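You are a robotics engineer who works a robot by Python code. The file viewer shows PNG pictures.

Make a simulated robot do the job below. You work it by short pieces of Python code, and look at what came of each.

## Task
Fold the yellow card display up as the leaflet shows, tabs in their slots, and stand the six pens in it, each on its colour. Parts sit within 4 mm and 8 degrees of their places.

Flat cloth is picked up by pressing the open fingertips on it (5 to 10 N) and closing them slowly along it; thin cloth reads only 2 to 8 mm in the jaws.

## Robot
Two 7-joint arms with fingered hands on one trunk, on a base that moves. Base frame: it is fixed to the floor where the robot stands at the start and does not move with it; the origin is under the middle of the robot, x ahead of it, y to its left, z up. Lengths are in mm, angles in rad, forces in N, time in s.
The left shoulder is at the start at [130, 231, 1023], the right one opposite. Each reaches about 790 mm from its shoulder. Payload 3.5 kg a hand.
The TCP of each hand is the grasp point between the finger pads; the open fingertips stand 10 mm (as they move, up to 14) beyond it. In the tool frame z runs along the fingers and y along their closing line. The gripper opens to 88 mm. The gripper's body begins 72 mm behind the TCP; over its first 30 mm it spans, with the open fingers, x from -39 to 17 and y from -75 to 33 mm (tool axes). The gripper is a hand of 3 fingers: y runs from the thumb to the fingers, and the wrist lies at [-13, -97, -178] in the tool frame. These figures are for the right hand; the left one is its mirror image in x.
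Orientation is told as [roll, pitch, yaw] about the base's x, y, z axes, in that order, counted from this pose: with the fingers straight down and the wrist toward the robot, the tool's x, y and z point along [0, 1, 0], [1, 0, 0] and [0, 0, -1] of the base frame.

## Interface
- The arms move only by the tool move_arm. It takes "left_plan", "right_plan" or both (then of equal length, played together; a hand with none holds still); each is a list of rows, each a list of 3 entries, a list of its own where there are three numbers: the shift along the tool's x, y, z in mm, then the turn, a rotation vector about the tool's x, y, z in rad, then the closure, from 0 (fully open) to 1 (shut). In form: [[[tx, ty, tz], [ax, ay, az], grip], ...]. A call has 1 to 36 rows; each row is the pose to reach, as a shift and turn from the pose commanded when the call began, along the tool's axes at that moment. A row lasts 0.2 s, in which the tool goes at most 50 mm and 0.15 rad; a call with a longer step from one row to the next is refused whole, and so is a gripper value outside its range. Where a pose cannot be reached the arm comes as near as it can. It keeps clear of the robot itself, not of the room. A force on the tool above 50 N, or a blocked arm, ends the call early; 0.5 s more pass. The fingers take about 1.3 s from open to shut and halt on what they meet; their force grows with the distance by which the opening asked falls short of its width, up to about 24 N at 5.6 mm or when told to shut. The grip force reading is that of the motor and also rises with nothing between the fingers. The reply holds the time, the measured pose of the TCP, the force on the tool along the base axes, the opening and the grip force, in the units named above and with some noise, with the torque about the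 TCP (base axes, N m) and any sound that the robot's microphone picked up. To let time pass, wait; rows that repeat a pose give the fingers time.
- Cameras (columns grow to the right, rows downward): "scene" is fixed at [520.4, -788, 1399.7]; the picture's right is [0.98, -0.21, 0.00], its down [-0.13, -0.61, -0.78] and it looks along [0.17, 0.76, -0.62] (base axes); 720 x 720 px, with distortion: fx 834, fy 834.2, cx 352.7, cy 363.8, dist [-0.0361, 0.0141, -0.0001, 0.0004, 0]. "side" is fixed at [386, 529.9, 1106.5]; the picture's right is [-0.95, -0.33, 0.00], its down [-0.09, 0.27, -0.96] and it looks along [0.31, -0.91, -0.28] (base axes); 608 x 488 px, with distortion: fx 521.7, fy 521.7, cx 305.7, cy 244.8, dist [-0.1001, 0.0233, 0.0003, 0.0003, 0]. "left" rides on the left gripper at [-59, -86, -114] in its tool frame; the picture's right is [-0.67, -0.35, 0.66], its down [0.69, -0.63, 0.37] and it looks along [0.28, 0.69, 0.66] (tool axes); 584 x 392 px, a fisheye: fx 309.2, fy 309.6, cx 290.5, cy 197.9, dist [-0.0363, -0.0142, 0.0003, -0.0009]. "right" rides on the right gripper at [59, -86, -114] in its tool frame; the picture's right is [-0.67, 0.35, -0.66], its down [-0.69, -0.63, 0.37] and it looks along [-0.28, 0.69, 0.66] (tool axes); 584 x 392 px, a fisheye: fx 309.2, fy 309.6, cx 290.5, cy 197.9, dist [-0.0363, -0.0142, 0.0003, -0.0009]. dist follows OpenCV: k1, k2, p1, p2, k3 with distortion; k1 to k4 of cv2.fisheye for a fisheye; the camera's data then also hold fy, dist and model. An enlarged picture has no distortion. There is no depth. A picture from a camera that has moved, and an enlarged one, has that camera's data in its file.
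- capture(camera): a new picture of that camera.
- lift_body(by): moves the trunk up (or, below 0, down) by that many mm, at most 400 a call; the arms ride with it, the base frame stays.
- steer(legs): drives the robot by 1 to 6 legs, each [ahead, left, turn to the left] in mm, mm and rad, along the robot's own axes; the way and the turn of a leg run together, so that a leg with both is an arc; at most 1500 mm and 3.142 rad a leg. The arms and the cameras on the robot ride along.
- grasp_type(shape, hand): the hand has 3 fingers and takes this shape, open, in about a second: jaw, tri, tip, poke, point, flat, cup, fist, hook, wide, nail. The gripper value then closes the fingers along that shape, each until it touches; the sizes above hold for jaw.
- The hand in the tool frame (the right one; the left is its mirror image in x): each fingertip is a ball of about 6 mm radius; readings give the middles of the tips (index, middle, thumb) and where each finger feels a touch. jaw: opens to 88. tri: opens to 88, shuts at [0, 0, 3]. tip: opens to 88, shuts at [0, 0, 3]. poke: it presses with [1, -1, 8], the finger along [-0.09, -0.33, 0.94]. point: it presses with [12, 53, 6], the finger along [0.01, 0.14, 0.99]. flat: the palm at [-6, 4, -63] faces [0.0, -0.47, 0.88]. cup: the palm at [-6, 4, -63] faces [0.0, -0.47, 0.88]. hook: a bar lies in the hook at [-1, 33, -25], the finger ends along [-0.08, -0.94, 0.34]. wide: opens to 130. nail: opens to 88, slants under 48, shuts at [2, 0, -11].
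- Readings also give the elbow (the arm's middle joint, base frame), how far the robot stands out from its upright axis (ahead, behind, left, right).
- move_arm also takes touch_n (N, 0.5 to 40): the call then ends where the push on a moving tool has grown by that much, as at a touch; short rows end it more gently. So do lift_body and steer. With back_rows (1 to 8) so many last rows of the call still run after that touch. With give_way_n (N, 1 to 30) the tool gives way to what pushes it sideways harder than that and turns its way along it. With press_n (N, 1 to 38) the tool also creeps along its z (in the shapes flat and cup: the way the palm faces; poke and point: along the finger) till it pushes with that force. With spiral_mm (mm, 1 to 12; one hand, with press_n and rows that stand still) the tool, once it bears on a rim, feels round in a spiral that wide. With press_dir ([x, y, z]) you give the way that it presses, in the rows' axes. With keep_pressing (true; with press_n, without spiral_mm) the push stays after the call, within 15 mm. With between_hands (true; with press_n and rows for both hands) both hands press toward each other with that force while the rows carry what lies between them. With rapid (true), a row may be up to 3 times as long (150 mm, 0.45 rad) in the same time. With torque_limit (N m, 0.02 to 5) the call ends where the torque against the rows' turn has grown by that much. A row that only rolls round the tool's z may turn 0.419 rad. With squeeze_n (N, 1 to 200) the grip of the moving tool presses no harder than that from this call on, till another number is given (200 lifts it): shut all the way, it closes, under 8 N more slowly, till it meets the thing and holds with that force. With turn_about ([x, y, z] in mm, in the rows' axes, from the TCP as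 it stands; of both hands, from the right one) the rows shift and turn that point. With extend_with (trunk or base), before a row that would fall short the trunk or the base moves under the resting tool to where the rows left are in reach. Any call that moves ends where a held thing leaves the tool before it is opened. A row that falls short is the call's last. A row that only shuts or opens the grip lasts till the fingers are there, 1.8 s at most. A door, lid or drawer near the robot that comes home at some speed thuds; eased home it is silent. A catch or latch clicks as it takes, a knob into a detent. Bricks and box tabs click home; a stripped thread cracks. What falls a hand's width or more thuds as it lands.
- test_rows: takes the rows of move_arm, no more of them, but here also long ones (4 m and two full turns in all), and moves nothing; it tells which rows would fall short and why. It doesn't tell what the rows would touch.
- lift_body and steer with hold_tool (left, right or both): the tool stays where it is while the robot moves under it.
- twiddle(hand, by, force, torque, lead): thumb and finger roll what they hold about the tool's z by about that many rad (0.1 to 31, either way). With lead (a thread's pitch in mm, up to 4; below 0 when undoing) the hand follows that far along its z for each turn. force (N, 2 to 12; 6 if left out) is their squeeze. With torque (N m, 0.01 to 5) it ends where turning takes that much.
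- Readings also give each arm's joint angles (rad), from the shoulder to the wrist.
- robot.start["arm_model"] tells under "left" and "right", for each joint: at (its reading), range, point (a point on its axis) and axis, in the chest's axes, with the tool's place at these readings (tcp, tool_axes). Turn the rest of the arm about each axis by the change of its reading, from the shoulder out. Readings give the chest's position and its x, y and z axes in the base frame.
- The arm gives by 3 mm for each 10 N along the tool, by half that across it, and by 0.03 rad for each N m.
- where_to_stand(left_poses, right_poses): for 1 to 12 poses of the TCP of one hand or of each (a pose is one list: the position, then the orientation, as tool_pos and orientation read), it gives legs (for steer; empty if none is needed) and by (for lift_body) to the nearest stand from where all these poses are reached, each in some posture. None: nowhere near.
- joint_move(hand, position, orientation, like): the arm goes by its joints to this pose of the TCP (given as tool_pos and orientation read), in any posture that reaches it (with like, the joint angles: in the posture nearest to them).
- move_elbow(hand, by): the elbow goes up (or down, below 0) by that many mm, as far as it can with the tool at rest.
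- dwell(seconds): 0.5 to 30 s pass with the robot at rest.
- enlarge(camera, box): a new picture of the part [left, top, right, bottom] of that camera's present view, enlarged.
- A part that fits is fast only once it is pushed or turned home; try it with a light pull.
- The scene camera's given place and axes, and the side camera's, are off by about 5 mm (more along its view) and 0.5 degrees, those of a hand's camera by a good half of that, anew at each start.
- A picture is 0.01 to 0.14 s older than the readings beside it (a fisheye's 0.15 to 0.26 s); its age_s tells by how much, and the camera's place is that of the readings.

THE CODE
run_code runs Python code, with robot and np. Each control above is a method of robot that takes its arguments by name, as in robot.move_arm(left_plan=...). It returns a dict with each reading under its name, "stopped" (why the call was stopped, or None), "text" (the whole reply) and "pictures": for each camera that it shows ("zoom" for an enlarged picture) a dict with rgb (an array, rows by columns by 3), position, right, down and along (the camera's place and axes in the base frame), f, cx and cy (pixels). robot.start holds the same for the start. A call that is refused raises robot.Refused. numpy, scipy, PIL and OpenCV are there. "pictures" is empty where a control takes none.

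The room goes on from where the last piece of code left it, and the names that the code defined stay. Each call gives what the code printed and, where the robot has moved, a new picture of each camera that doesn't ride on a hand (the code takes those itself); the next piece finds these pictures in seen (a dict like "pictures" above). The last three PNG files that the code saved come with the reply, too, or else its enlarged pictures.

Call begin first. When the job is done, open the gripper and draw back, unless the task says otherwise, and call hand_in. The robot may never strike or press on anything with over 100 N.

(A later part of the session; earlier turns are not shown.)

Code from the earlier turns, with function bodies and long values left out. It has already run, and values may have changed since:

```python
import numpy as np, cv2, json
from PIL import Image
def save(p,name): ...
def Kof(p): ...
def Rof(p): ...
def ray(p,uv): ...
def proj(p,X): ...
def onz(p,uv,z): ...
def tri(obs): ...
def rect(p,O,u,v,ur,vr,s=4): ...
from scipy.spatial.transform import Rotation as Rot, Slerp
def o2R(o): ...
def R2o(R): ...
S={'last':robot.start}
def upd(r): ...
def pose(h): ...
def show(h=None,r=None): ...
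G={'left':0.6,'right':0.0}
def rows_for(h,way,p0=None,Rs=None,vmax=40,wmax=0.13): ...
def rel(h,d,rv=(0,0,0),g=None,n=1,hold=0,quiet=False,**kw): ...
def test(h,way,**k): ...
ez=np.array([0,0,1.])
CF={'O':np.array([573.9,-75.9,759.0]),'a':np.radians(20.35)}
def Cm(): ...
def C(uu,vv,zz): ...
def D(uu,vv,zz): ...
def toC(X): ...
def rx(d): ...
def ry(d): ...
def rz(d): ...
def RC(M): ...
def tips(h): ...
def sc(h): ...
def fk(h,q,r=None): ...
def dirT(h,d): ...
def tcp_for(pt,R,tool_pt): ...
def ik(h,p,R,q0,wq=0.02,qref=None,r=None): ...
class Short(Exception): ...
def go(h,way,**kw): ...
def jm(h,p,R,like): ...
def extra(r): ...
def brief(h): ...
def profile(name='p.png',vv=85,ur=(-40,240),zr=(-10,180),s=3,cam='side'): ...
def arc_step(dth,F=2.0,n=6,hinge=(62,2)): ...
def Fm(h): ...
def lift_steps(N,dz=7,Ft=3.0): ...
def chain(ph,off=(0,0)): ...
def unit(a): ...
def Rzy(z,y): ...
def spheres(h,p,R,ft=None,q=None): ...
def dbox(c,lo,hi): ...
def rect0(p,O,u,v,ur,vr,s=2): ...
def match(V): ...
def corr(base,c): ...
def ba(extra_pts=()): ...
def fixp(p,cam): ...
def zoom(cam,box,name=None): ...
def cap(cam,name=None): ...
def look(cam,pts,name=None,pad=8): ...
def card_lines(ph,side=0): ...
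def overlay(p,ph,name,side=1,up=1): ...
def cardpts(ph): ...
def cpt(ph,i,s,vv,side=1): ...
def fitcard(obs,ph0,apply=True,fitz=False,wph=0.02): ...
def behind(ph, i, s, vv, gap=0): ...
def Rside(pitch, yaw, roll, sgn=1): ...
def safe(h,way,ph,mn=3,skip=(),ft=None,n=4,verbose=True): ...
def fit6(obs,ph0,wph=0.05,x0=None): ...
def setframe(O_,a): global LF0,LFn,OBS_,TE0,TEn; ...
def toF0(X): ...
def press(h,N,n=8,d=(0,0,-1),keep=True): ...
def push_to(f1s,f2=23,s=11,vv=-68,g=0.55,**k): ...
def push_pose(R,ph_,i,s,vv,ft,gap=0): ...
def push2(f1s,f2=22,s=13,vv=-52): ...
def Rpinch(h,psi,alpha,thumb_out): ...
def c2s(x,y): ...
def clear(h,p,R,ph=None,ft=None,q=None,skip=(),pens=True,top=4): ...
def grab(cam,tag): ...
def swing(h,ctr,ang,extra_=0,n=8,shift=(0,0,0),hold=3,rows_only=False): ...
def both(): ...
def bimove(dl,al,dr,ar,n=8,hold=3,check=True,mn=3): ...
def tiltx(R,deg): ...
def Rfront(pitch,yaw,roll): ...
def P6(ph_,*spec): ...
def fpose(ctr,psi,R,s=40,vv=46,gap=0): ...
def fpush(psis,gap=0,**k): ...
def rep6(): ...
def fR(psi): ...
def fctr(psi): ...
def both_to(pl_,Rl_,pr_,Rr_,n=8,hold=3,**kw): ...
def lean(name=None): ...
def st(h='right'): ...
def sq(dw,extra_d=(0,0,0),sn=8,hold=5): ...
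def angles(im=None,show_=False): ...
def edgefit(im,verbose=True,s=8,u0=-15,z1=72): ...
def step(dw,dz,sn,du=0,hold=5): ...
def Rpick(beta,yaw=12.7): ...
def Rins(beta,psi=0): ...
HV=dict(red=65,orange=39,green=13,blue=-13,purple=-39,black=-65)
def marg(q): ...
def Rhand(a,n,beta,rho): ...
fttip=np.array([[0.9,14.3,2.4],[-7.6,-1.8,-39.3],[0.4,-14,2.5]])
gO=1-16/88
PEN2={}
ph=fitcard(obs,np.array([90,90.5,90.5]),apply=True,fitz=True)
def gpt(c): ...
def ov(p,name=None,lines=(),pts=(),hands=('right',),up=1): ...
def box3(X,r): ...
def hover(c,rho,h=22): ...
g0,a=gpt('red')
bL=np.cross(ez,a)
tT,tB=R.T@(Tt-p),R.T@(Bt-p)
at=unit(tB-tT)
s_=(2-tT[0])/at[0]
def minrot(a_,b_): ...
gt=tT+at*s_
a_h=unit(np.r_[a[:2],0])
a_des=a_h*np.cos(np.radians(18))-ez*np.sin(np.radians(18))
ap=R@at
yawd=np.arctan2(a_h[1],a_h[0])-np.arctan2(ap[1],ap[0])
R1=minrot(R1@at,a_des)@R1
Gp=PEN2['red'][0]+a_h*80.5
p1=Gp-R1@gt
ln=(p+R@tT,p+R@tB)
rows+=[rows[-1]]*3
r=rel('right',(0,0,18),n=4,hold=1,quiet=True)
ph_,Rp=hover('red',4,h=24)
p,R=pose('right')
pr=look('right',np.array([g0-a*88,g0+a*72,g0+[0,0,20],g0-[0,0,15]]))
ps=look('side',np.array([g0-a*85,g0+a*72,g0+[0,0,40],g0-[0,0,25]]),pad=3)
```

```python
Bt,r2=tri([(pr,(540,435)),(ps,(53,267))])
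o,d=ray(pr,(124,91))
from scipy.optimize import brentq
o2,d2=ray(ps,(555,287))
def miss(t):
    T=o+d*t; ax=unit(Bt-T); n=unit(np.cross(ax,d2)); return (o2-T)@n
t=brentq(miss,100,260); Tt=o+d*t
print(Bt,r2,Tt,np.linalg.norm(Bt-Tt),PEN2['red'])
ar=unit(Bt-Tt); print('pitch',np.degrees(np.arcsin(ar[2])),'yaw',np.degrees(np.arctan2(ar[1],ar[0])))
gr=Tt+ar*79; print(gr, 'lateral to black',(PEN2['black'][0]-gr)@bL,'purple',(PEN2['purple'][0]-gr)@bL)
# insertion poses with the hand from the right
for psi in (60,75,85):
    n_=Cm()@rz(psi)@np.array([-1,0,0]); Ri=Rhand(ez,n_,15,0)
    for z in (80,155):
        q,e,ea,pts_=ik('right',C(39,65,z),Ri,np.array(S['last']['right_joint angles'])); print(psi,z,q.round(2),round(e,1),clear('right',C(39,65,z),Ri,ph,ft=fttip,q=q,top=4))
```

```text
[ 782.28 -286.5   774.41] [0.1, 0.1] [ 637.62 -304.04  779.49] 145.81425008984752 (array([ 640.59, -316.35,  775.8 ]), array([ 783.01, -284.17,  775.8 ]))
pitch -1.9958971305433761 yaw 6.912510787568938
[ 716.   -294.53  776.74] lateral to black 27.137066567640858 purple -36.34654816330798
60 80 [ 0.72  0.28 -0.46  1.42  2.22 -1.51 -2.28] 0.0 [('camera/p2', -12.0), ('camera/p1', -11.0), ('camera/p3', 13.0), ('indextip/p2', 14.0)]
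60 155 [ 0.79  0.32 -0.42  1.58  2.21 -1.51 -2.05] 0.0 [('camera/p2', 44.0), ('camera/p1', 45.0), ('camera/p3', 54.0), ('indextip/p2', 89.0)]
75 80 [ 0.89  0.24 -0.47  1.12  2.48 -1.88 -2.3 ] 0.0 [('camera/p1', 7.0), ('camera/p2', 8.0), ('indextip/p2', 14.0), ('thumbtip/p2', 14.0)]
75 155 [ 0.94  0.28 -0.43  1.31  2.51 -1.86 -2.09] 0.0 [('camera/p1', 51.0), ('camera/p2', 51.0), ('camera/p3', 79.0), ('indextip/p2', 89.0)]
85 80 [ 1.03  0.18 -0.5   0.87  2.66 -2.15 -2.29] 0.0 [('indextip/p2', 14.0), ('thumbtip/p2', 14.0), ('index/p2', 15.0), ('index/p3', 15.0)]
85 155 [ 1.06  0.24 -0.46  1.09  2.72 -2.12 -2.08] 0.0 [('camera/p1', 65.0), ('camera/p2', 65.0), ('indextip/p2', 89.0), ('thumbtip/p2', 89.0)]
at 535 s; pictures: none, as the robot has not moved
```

```python
def offs(X):
    p,R=pose('right'); return (R.T@(X-p)).round(1)
def pview(g0,name='r.png',r_=20,lines=()):
    pr=look('right',box3(g0,r_)); ov(pr,name,lines=lines,pts=[g0]); return pr
Rp=Rhand(ar,ez,15,11); TP=np.array([0.5,-0.3,3.7])
pg=tcp_for(gr,Rp,TP)
gO=1-16/88
r=rel('right',(0,0,0),g=1-22/88,hold=1,quiet=True)
go('right',[(pg+[0,0,22],Rp,gO)],hold=3,quiet=True); brief('right'); print(S['last']['right_fingertips'])
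go('right',[(pg,Rp,gO)],vmax=4,hold=4,touch_n=1.5,quiet=True); brief('right'); print(offs(gr),S['last']['right_fingertips'])
pr=pview(gr,lines=[(Tt,Bt),PEN2['black'],PEN2['purple']],r_=26)
ps=look('side',box3(gr+[0,0,10],35)); ov(ps,'s.png',lines=[(Tt,Bt)]);
```

```text
r tcp [  65.03 -250.28   43.78] tip0 [  67.5  -236.95   43.2 ] F [ 0.18  0.   -0.05] w 14.9 touch None press None
[[-0.5, 13.2, 3.1], [-7.7, -2.5, -40.4], [-0.8, -13.2, 2.1]]
r tcp [  66.78 -249.51   22.28] tip0 [  68.85 -235.63   22.2 ] F [-0.18  0.25  0.07] w 14.4 touch None press None
[ 1.2 -0.7  4.2] [[0.2, 13.7, 3.0], [-7.7, -2.5, -40.4], [0.0, -15.2, 2.8]]
at 540 s; pictures: scene, side, r.png, s.png
```

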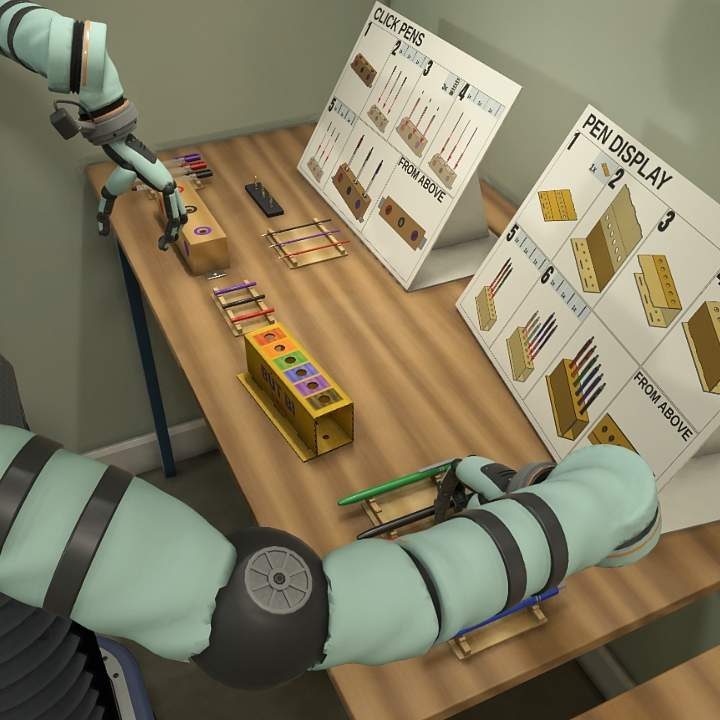

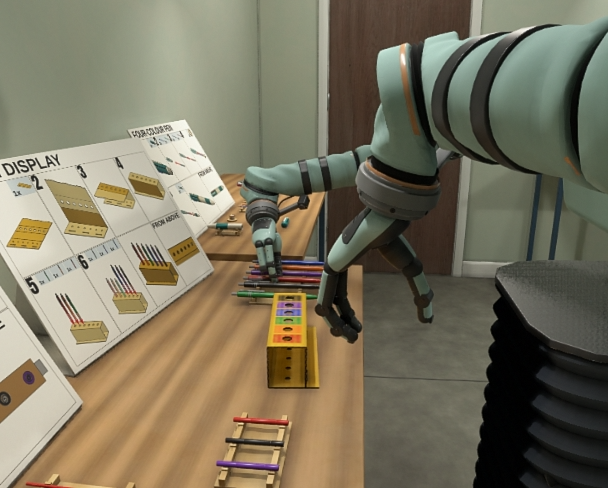

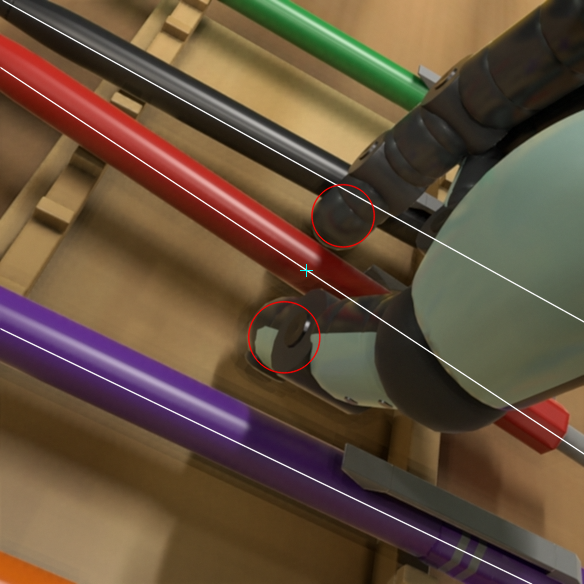

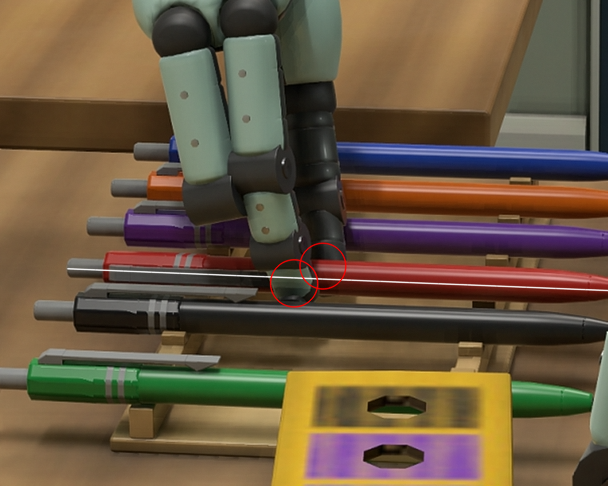

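```python
def ramp(g1,n=10,hold=3,d=(0,0,0),**kw):
    p,R=pose('right'); g0_=G['right']
    rows=[[(R.T@np.array(d,float)*i/n).tolist(),[0,0,0],float(g0_+(g1-g0_)*i/n)] for i in range(1,n+1)]; rows+=[rows[-1]]*hold
    r=upd(robot.move_arm(right_plan=rows,**kw)); G['right']=g1; extra(r); print('t',r.get('time'),'gf',r['right_grasp_force'],end=' '); brief('right'); print('   ',r['right_fingertips'][0],r['right_fingertips'][2]); return r
r=ramp(1-8/88,n=10,squeeze_n=4)
pr=pview(gr,lines=[(Tt,Bt),PEN2['black'],PEN2['purple']],r_=26)
ps=look('side',box3(gr+[0,0,10],35)); ov(ps,'s.png',lines=[(Tt,Bt)]);
```

```text
t 542.6 gf 3.7 r tcp [  66.78 -249.51   22.28] tip0 [  66.91 -240.31   21.16] F [-0.15 -0.09  0.06] w 9.2 touch [[1.3, 5.3, 3.0], None, [-0.4, -5.6, 2.1]] press None
    [1.0, 8.6, 3.3] [0.0, -10.7, 2.3]
at 543 s; pictures: scene, side, r.png, s.png
```

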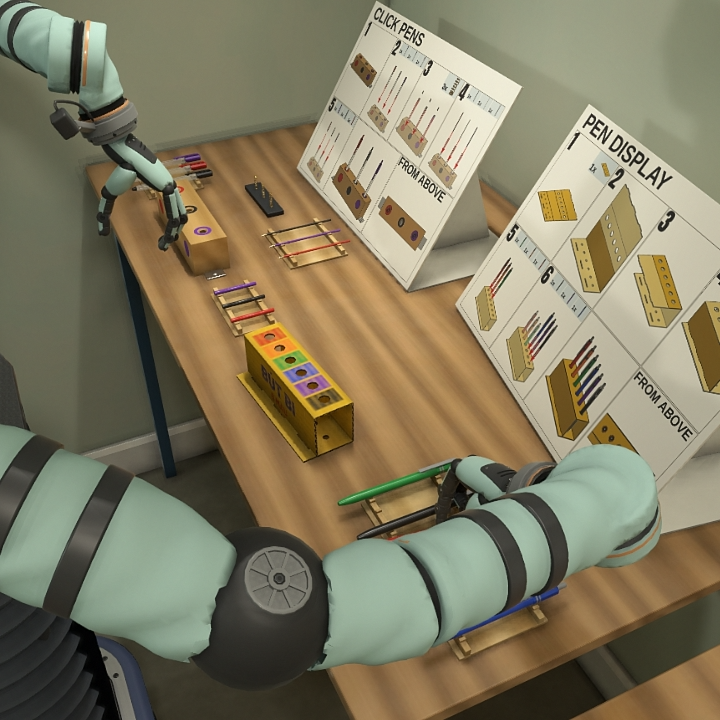

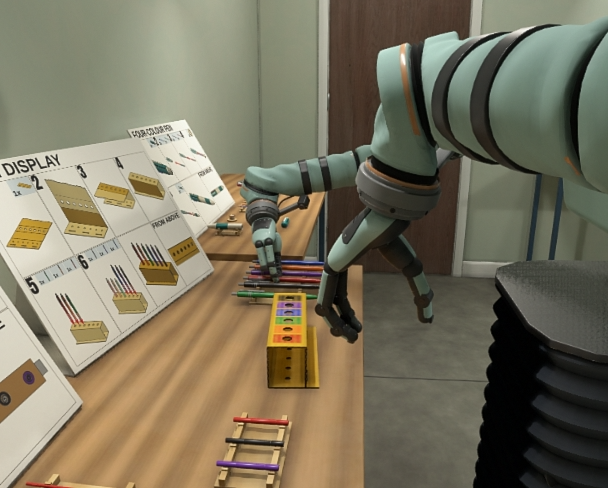

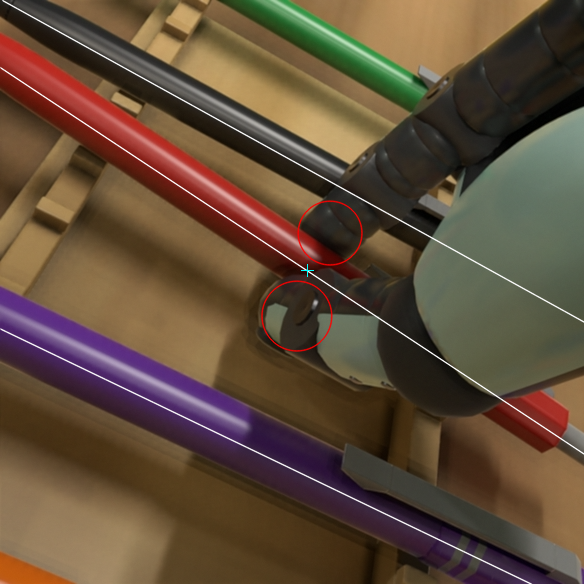

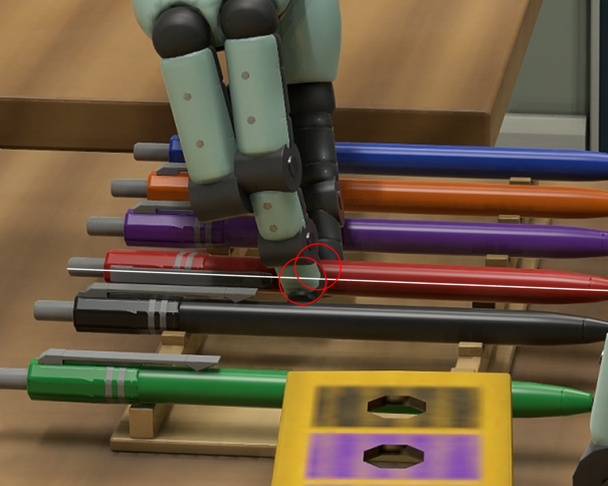

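```python
r=rel('right',(0,0,12),n=4,hold=1,quiet=True); brief('right')
r=rel('right',(0,0,20),n=3,hold=5,quiet=True); brief('right'); print(r['right_grasp_force'])
p,R=pose('right'); gc=p+R@np.array([0.5,0,2.5])
pr=look('right',np.array([gc-ar*88,gc+ar*72,gc+[0,0,20],gc-[0,0,15]])); ov(pr,'r.png',lines=[(gc-ar*79,gc+ar*67)])
ps=look('side',np.array([gc-ar*85,gc+ar*72,gc+[0,0,40],gc-[0,0,40]]),pad=3); ov(ps,'s.png',lines=[(gc-ar*79,gc+ar*67)]);
```

```text
r tcp [  65.33 -249.11   33.98] tip0 [  65.44 -239.91   32.87] F [0.54 0.66 0.2 ] w 9.1 touch [[0.7, 4.6, 3.2], None, [0.1, -5.9, 2.3]] press None
r tcp [  68.2  -249.68   53.28] tip0 [  68.33 -240.48   52.16] F [ 0.02  0.   -0.11] w 9.1 touch [[1.0, 5.3, 3.7], None, [-0.4, -5.7, 1.0]] press None
3.8
at 546 s; pictures: scene, side, r.png, s.png
```

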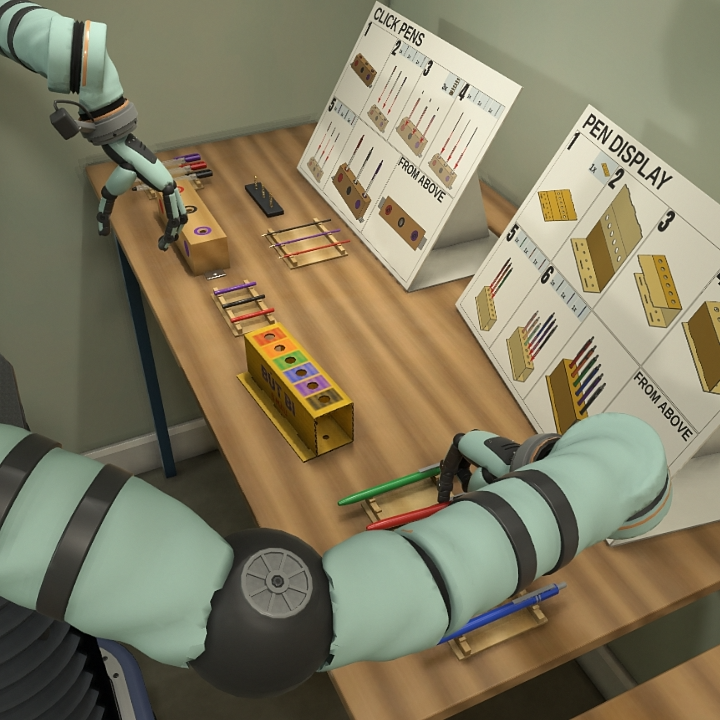

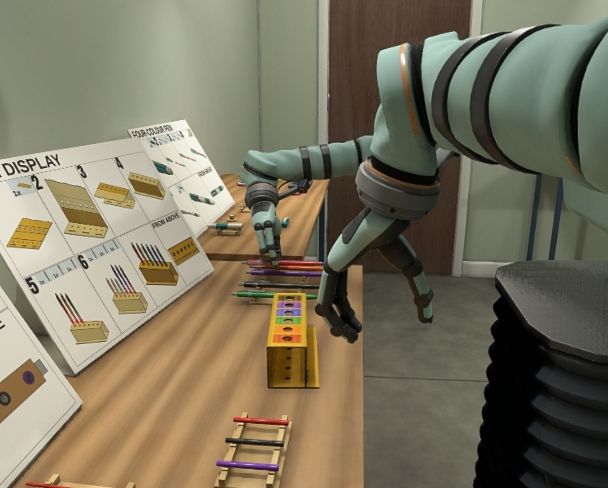

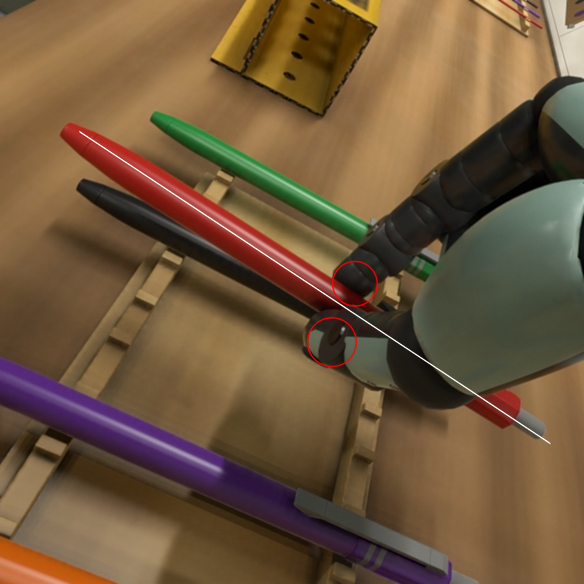

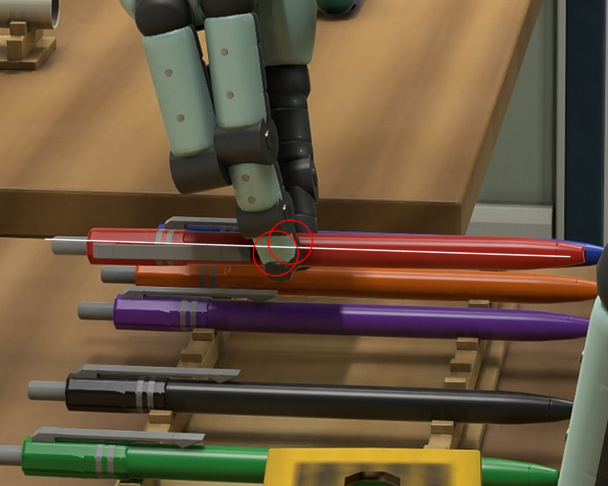

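```python
def inhand(obsT,obsB):
    Tt,r1=tri(obsT); Bt,r2=tri(obsB); p,R=pose('right'); tT,tB=R.T@(Tt-p),R.T@(Bt-p)
    print('tip',tT.round(1),r1,'btn',tB.round(1),r2,'len %.1f'%np.linalg.norm(tB-tT),'axis',unit(tB-tT).round(3)); return tT,tB
tT,tB=inhand([(pr,(66,129)),(ps,(585,255))],[(pr,(541,430)),(ps,(52,245))])
def Rvert(tT,tB,psi):
    """hand pose with the pen upright and the fingers heading psi (deg) left of +u"""
    at=unit(tB-tT); zt=np.array([0,0,1.]); f=unit(zt-at*(zt@at))
    M=Cm()@rz(psi); return np.column_stack([M[:,0],np.cross(ez,M[:,0]),ez])@np.column_stack([f,np.cross(at,f),at]).T
def ppose(c,psi,ztip,d=(0,0)):
    R=Rvert(tT,tB,psi); return C(39+d[0],HV[c]+d[1],ztip)-R@tT,R
p,R=pose('right'); g=G['right']
pI,RI=ppose('red',84,78)
from scipy.spatial.transform import Slerp
def mid(Ra,Rb,t): return Ra@Rot.from_rotvec(t*Rot.from_matrix(Ra.T@Rb).as_rotvec()).as_matrix()
way=[(p+[0,0,70],R,g),(C(50,-130,165),mid(R,RI,0.55),g),(C(42,-20,170),RI,g),(pI,RI,g)]
ok=safe('right',way,ph,ft=fttip,n=6); r=test('right',way+[(pI-[0,0,78],RI,g)])
if ok and 'short' not in r['text']:
    go('right',way,vmax=25,wmax=0.1,hold=4); sc('right'); brief('right')
```

```text
tip [79.8 -1.9 23.8] [0.6, 0.6] btn [-61.9   3.1 -13. ] [0.3, 0.3] len 146.5 axis [-0.97  0.03 -0.25]
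worst ('thumbtip/pens', 28.0) q [ 1.    0.09 -0.17  1.11  2.64 -2.38 -1.83]
right hand would fall short: row 6 (row 6: joint 5 at its end (1 is at the shoulder); short by 20.0 mm and 0.175 rad; another posture of the arm reaches the last pose; with extend_with the robot looks for a place from which the rows are in reach)
right fingertips at the last pose, as now bent (base frame): [[579.0, -10.0, 841.0], [601.0, -51.0, 861.0], [598.0, -6.0, 842.0]]
at 546 s; pictures: scene, side
```

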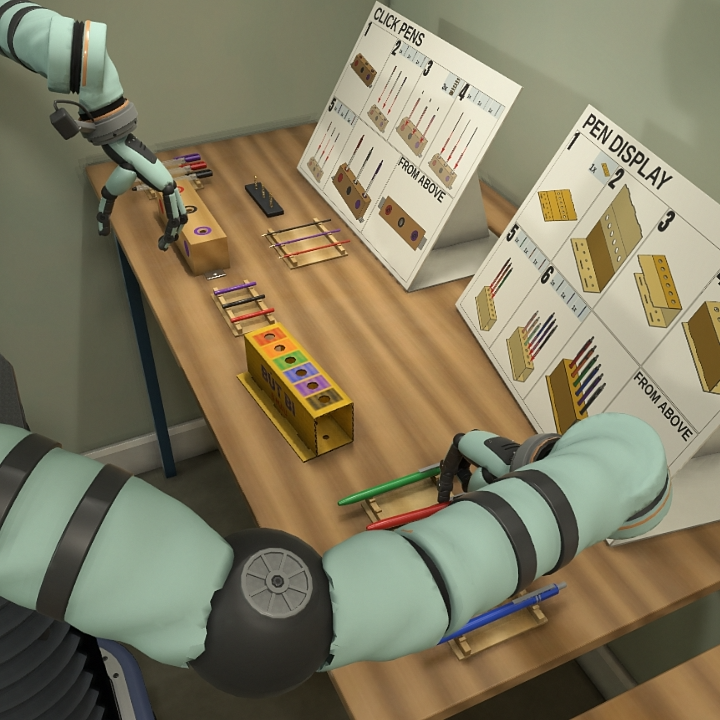

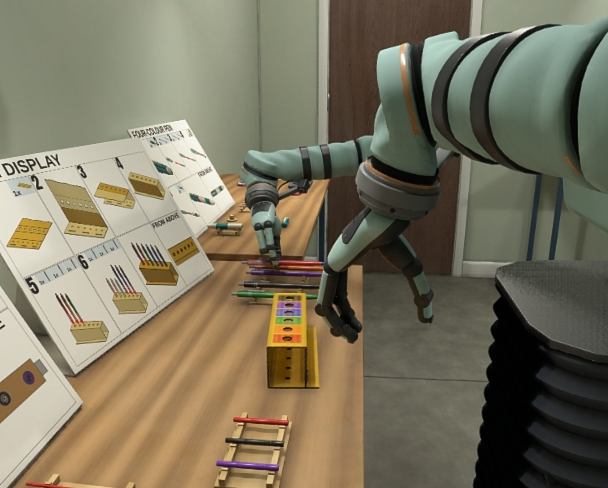

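```python
def tst(way):
    r=robot.test_rows(right_plan=rows_for('right',way,vmax=60,wmax=0.25)); return r['text'].split('\n')[0][:230]
for psi in (84,78):
    pI,RI=ppose('red',psi,78)
    for pm in (20,45):
        Rm=Rvert(tT,tB,pm)
        way=[(p+[0,0,70],R,g),(C(40,-100,165),Rm,g),(C(42,20,170),mid(Rm,RI,.6),g),(pI,RI,g)]
        print(psi,pm,tst(way),'|',tst(way+[(pI-[0,0,78],RI,g)]))
```

```text
84 20 every row is in reach | every row is in reach
84 45 every row is in reach | every row is in reach
78 20 every row is in reach | every row is in reach
78 45 every row is in reach | every row is in reach
at 546 s; pictures: scene, side
```

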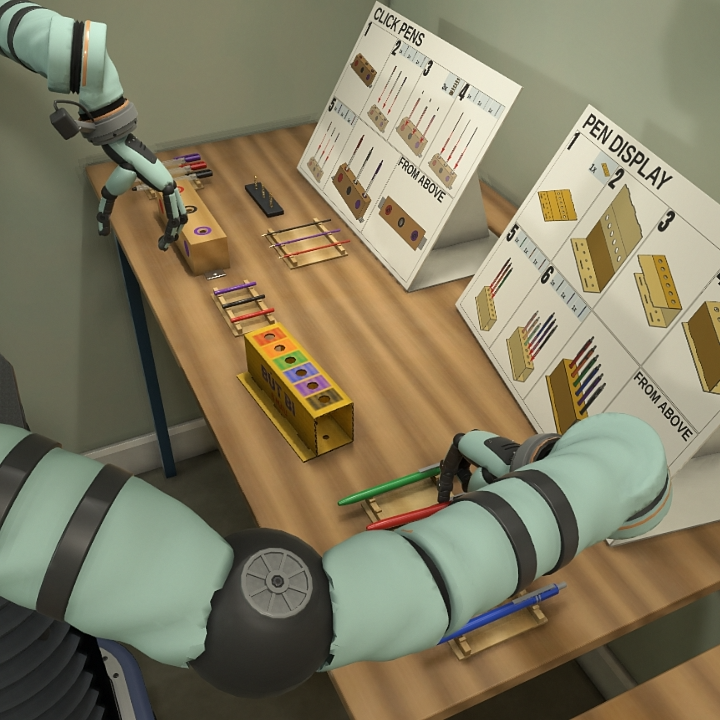

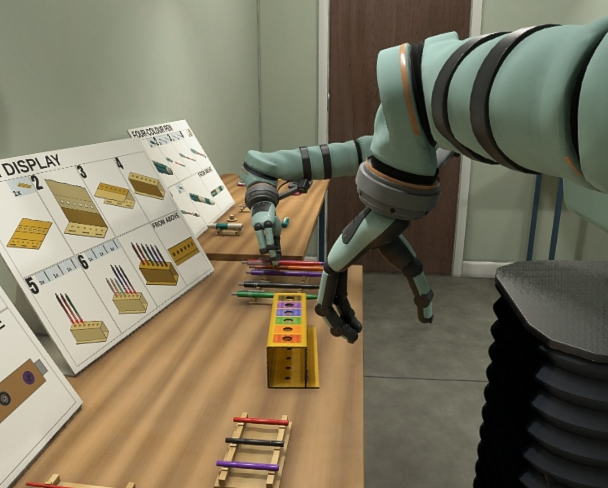

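```python
pI,RI=ppose('red',84,78); Rm=Rvert(tT,tB,30)
way=[(p+[0,0,70],R,g),(C(40,-100,165),Rm,g),(C(42,20,170),mid(Rm,RI,.6),g),(pI,RI,g)]
ok=safe('right',way,ph,ft=fttip,n=6); print(tst(way+[(pI-[0,0,78],RI,g)]))
if ok:
    go('right',way[:2],vmax=25,wmax=0.1,hold=1,quiet=True); sc('right'); brief('right')
    print(tst(way[2:]+[(pI-[0,0,78],RI,g)]))
    go('right',way[2:],vmax=25,wmax=0.1,hold=4,quiet=True); sc('right'); brief('right')
def views(c,zr=(45,235),names=('r.png','s.png')):
    p,R=pose('right'); ln=(p+R@tT,p+R@tB); H=C(39,HV[c],58); ax=(C(39,HV[c],0),C(39,HV[c],150))
    pr=look('right',np.array([H+D(i*18,j*18,0) for i in(-1,1) for j in(-1,1)]+[ln[0]+[0,0,25],ln[0]-[0,0,12]])); ov(pr,names[0],lines=[ln],pts=[H,ax[0]])
    ps=look('side',np.array([C(u,HV[c],z) for u in(10,70) for z in zr]),pad=2); ov(ps,names[1],lines=[ln],pts=[H,ax[0]])
    return pr,ps
pr,ps=views('red')
```

```text
worst ('thumbtip/pens', 28.0) q [ 1.08  0.32 -0.56  1.11  2.78 -2.   -2.15]
every row is in reach
right tcp [ 38.   -98.94 164.58] tips [[36.3, -90.0, 163.1], [2.4, -123.2, 183.5], [45.2, -107.1, 163.6]] F [-0.29 -0.85 -0.4 ] q [0.417, 0.62, -0.168, 1.998, 1.998, -1.141, -1.927] elb [-312.12 -360.59  115.58]
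r tcp [ 38.   -98.94 164.58] tip0 [ 36.25 -89.96 163.07] F [-0.29 -0.85 -0.4 ] w 9.0 touch [[0.9, 4.4, 2.7], None, [0.1, -5.4, 2.6]] press None
every row is in reach
right tcp [ 39.18  61.16 161.48] tips [[30.9, 65.1, 160.0], [37.3, 18.1, 180.3], [50.0, 62.1, 160.5]] F [ 0.14  0.07 -0.21] q [1.068, 0.335, -0.576, 1.159, 2.773, -1.958, -2.154] elb [-139.64 -247.34  190.88]
r tcp [ 39.18  61.16 161.48] tip0 [ 30.95  65.14 159.98] F [ 0.14  0.07 -0.21] w 9.0 touch [[0.3, 5.0, 3.0], None, [0.2, -5.0, 3.2]] press None
at 554 s; pictures: scene, side, r.png, s.png
```

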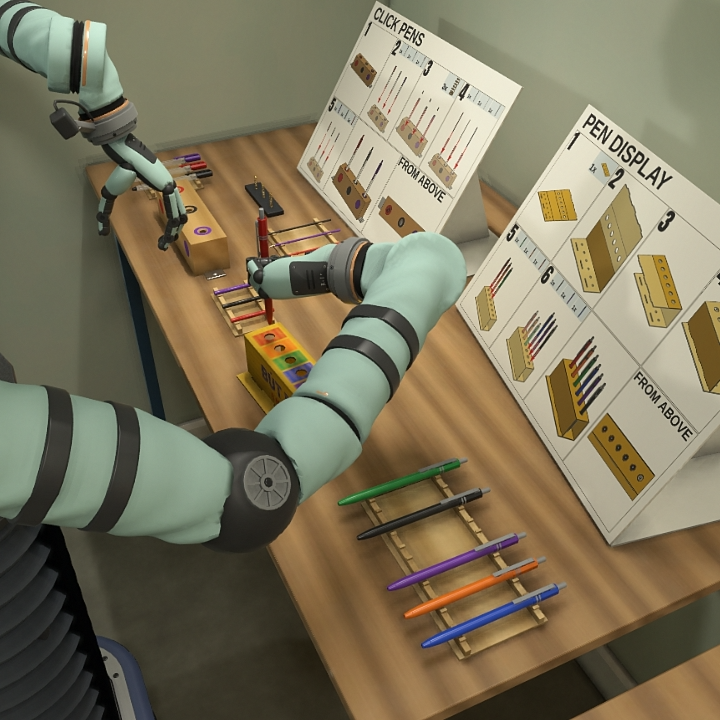

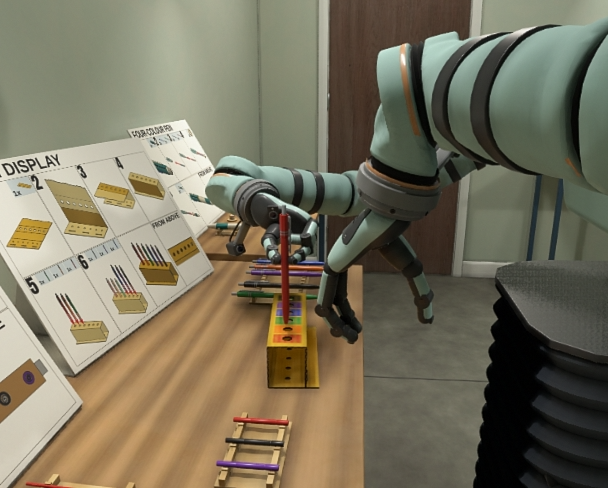

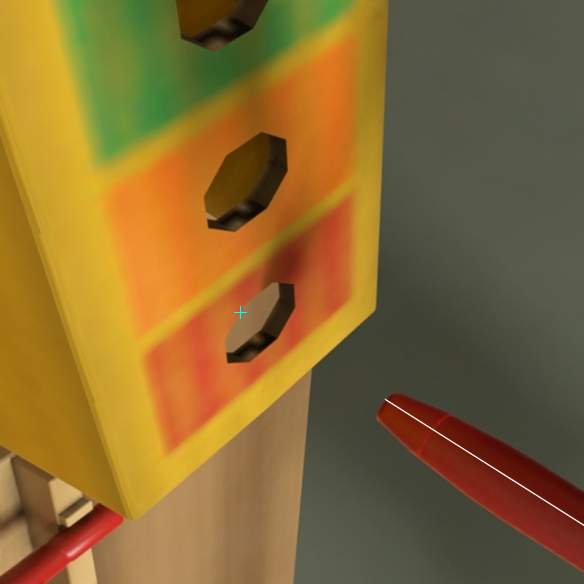

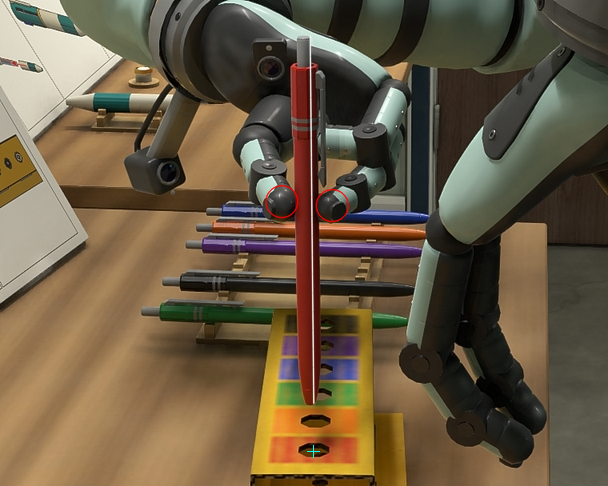

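```python
def grid(im,step=50):
    im=im.copy()
    for x in range(0,im.shape[1],step): cv2.line(im,(x,0),(x,6),(255,255,0),1); cv2.putText(im,str(x),(x+1,16),0,0.35,(255,255,0),1)
    for y in range(step,im.shape[0],step): cv2.line(im,(0,y),(6,y),(255,255,0),1); cv2.putText(im,str(y),(8,y+4),0,0.35,(255,255,0),1)
    return im
def pviews(c,cams=('side','scene')):
    p,R=pose('right'); T,B=p+R@tT,p+R@tB; H=C(39,HV[c],58); out={}
    for cam in cams:
        pt=look(cam,np.r_[box3(T,12),box3(H,12)],pad=2); pb_=look(cam,box3(B-[0,0,10],22),pad=2); out[cam]=(pt,pb_)
        a_=ov(pt,pts=[H],hands=()); b_=ov(pb_,hands=())
        Image.fromarray(np.hstack([a_,b_])).save(cam+'_v.png'); print(cam,a_.shape,'pred tip',proj(pt,T[None])[0].round(),'btn',proj(pb_,B[None])[0].round(),'(+%d)'%a_.shape[1])
    return out
V=pviews('red')
```

```text
side (486, 608, 3) pred tip [314. 166.] btn [316. 161.] (+608)
scene (720, 720, 3) pred tip [361. 266.] btn [354. 271.] (+720)
at 554 s; pictures: side_v.png, scene_v.png
```

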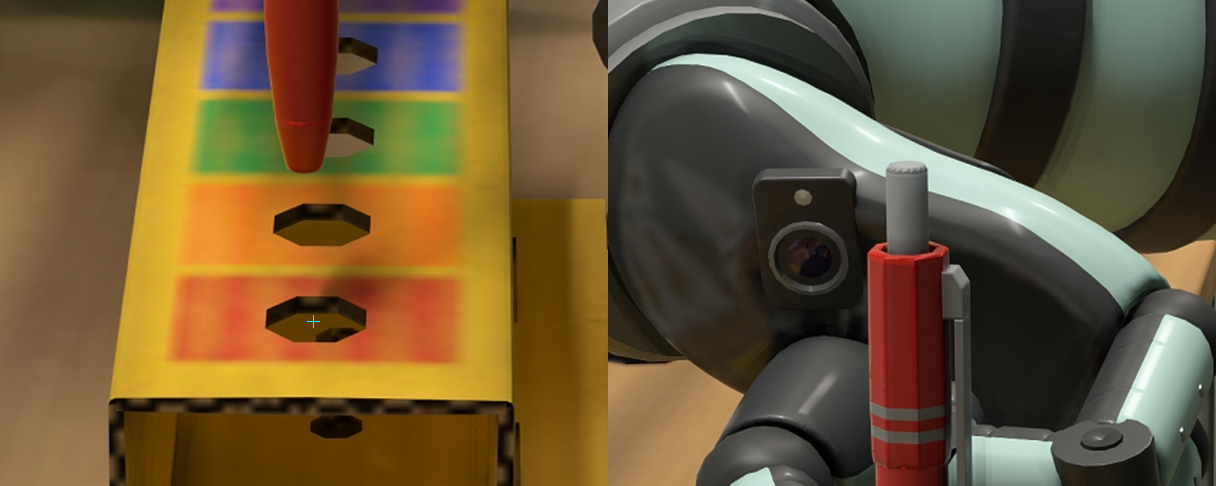

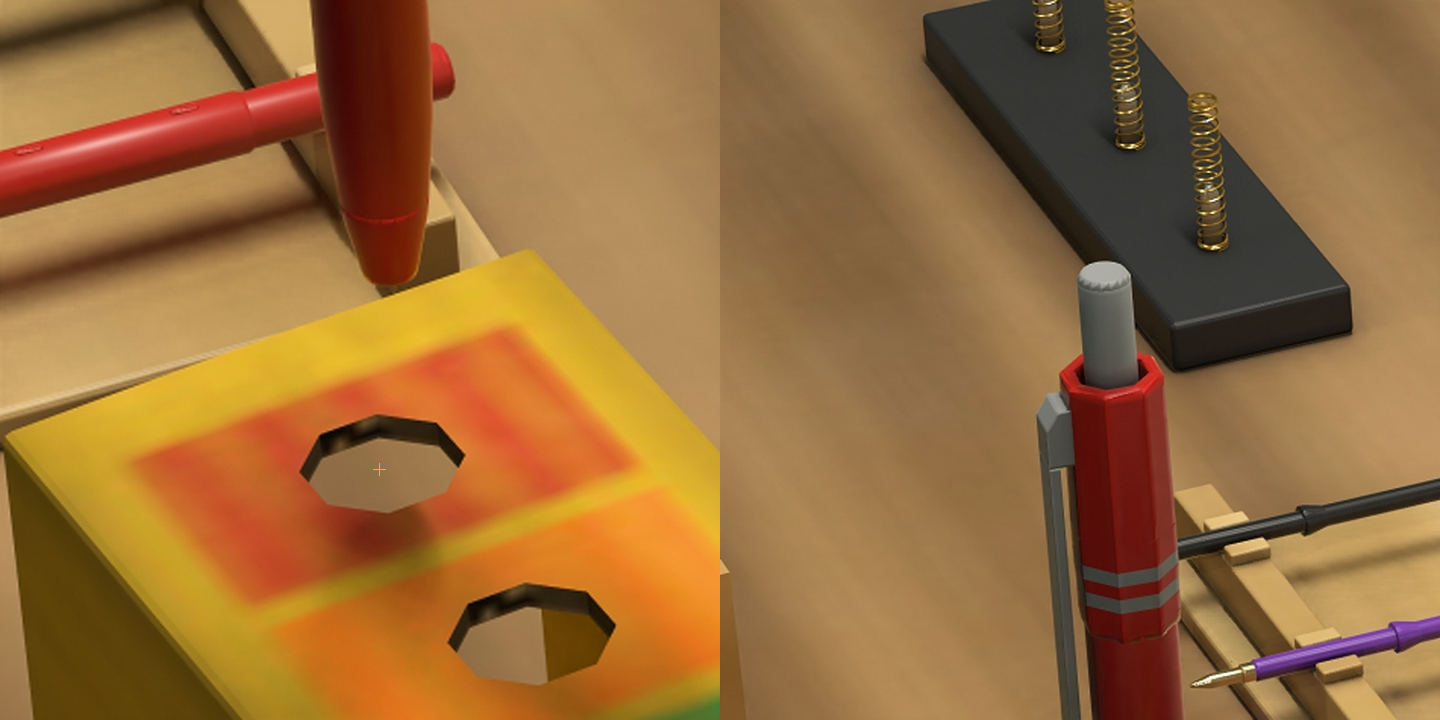

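```python
T,rT=tri([(V['side'][0],(303,167)),(V['scene'][0],(390,272))]); H,rH=tri([(V['side'][0],(316,319)),(V['scene'][0],(382,463))]); B,rB=tri([(V['side'][1],(299,167)),(V['scene'][1],(384,275))])
print(toC(T),rT,toC(H),rH,toC(B),rB,np.linalg.norm(B-T))
def correct(T,B,H,ztip,n=3,hold=3,**kw):
    """turn the pen upright about its tip and bring the tip over H, at height ztip (card z)"""
    p,R=pose('right'); dR=minrot(B-T,ez); Tn=np.r_[H[:2],CF['O'][2]+ztip]
    pn=Tn+dR@(p-T); rv=Rot.from_matrix(dR).as_rotvec(); print('shift',(Cm().T@(pn-p)).round(1),'turn',np.degrees(Cm().T@rv).round(1))
    return rel('right',pn-p,rv,n=n,hold=hold,quiet=True,**kw)
r=correct(T,B,H,66)
r=rel('right',(0,0,-56),n=14,hold=3,touch_n=1.0); brief('right')
ps=look('side',np.array([C(u,65,z) for u in(10,70) for z in (-8,75)]),pad=2); ov(ps,'s.png',pts=[C(39,65,2),C(39,65,58)],hands=());
pc=look('scene',np.array([C(u,65,z) for u in(0,70) for z in (0,160)]),pad=2); ov(pc,'c.png',pts=[C(39,65,58)],hands=());
```

```text
[40.41 63.18 77.56] [0.3, 0.3] [39.06 64.95 58.3 ] [0.3, 0.3] [ 41.07  63.15 223.87] [0.3, 0.3] 146.3154773862317
shift [ -1.7   1.8 -11.6] turn [-0.  -0.3  0. ]
right t 558.6 pos [587.2, -9.8, 852.4] ori [-1.315, -0.029, -2.927] F [-0.7, 0.0, -0.6] T [0.01, -0.01, 0.01] w 9.0 gf 4.2 stop None
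r tcp [35.75 62.25 94.18] tip0 [27.51 66.19 92.62] F [ 0.13 -0.19  0.12] w 9.0 touch [[1.0, 4.7, 3.0], None, [0.1, -5.2, 3.8]] press None
at 559 s; pictures: scene, side, s.png, c.png
```

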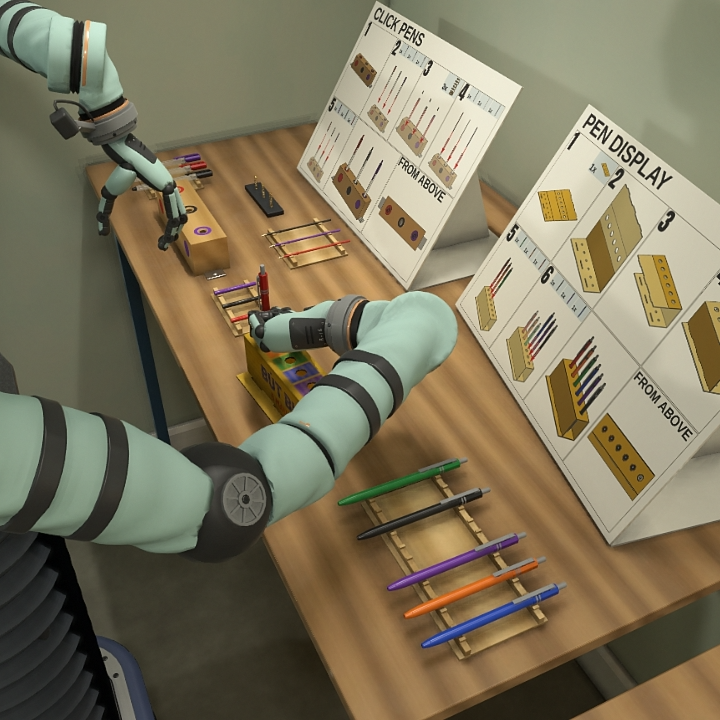

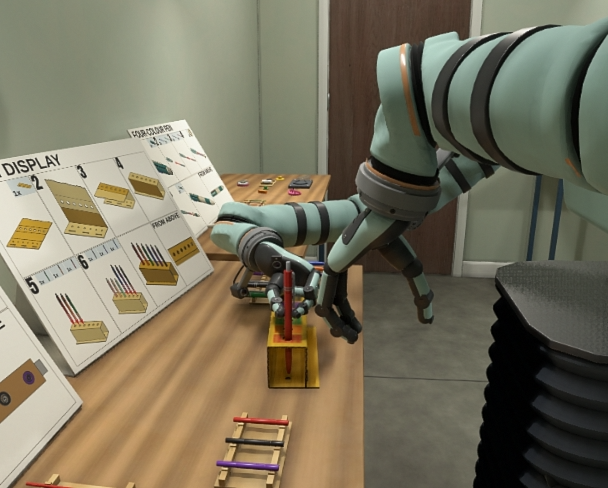

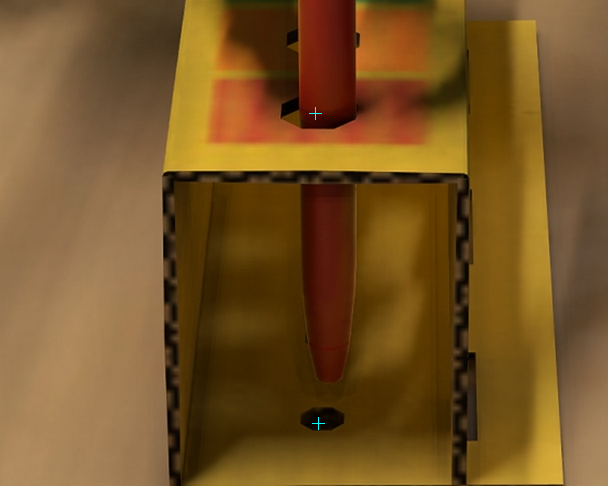

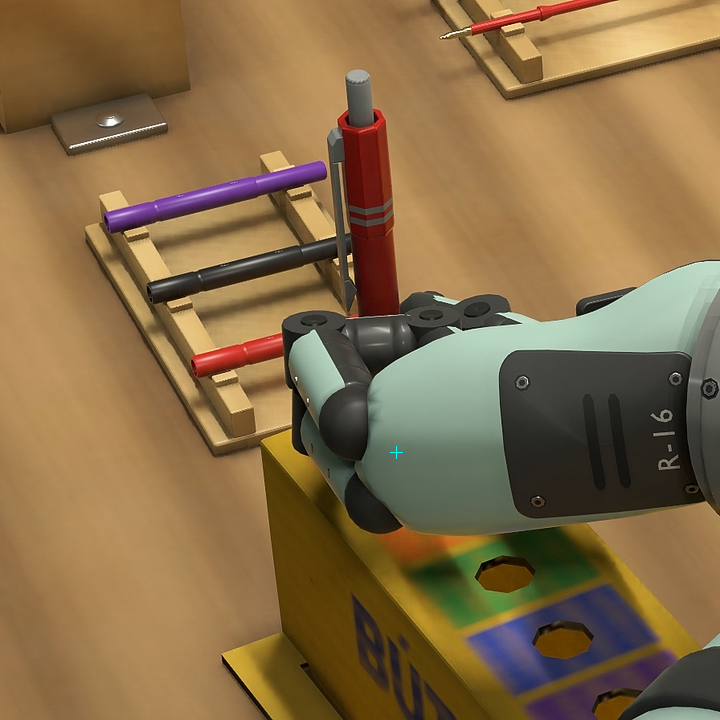

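```python
r=rel('right',D(1.4,0,-3),n=2,hold=3,quiet=True); brief('right')
def sview(c,name='s.png',zr=(-8,75)):
    ps=look('side',np.array([C(u,HV[c],z) for u in(10,70) for z in zr]),pad=2); ov(ps,name,pts=[C(39,HV[c],2),C(39,HV[c],58)],hands=()); return ps
sview('red','s0.png')
r=rel('right',(0,0,-8.5),n=9,hold=3,touch_n=0.8); brief('right')
sview('red');
```

```text
r tcp [39.1  62.15 92.18] tip0 [30.86 66.09 90.62] F [ 0.01  0.34 -0.33] w 9.0 touch [[0.8, 5.2, 2.7], None, [-0.8, -5.0, 3.0]] press None
right t 562.3 pos [590.7, -6.4, 843.8] ori [-1.315, -0.029, -2.927] F [0.0, 0.6, 0.5] T [0.02, -0.01, 0.02] w 9.0 gf 4.2 stop stopped in row 10 (right hand): the force on the tool changed by as much as was asked; the commanded pose now lies on the row's line, as far along as the tool got
  > stopped in row 10 (right hand): the force on the tool changed by as much as was asked; the commanded pose now lies on the row's line, as far along as the tool got
r tcp [40.17 64.32 85.58] tip0 [31.93 68.26 84.02] F [0.2  0.57 0.5 ] w 9.0 touch [[0.8, 5.3, 3.0], None, [0.3, -5.1, 2.3]] press None
at 562 s; pictures: scene, side, s0.png, s.png
```

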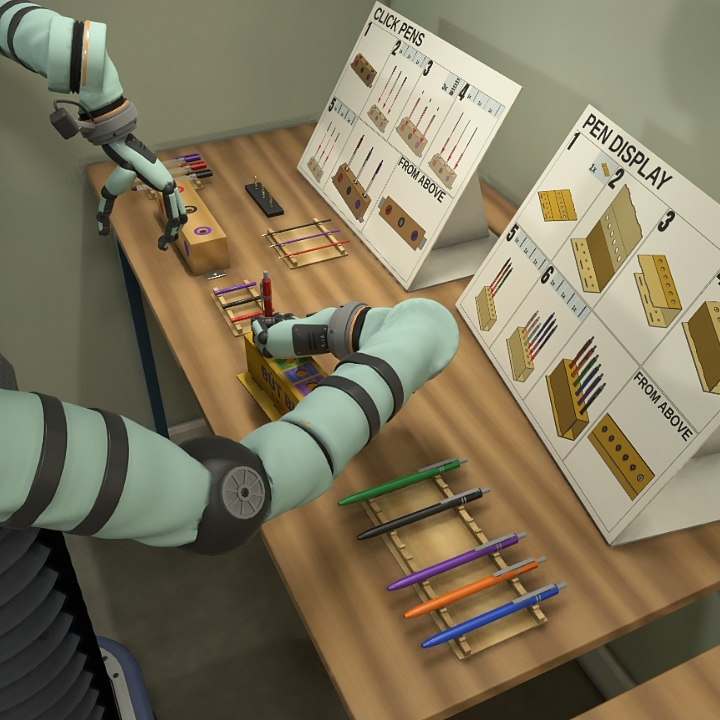

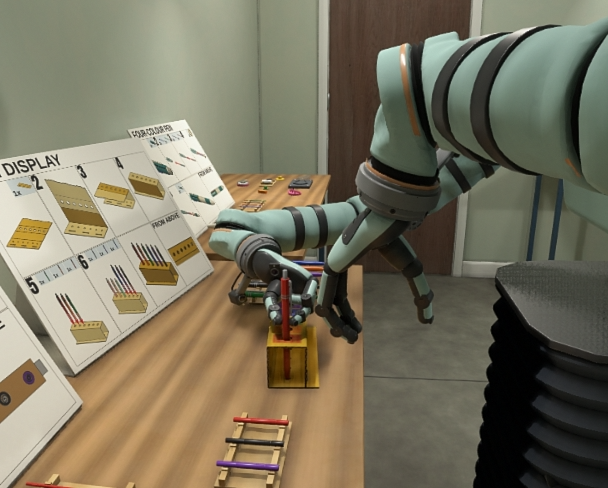

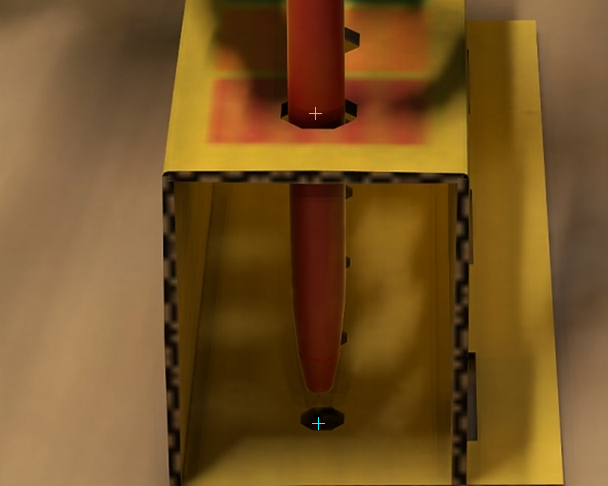

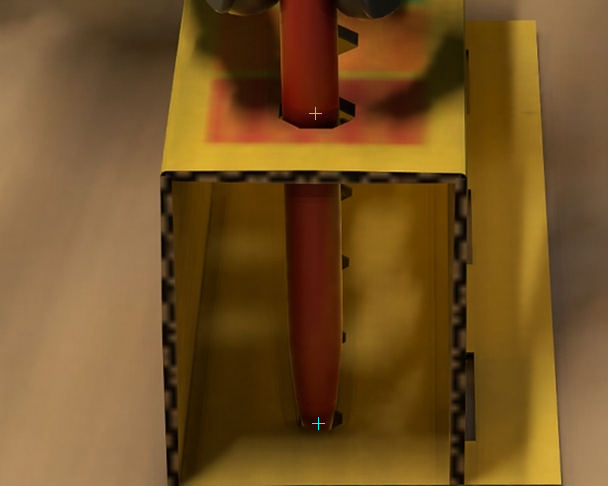

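```python
pz=look('side',box3(C(39,65,5),9),'s.png',pad=1)
pz2=look('right',box3(C(39,65,40),45),'r.png')
```

```text
at 562 s; pictures: s.png, r.png
```

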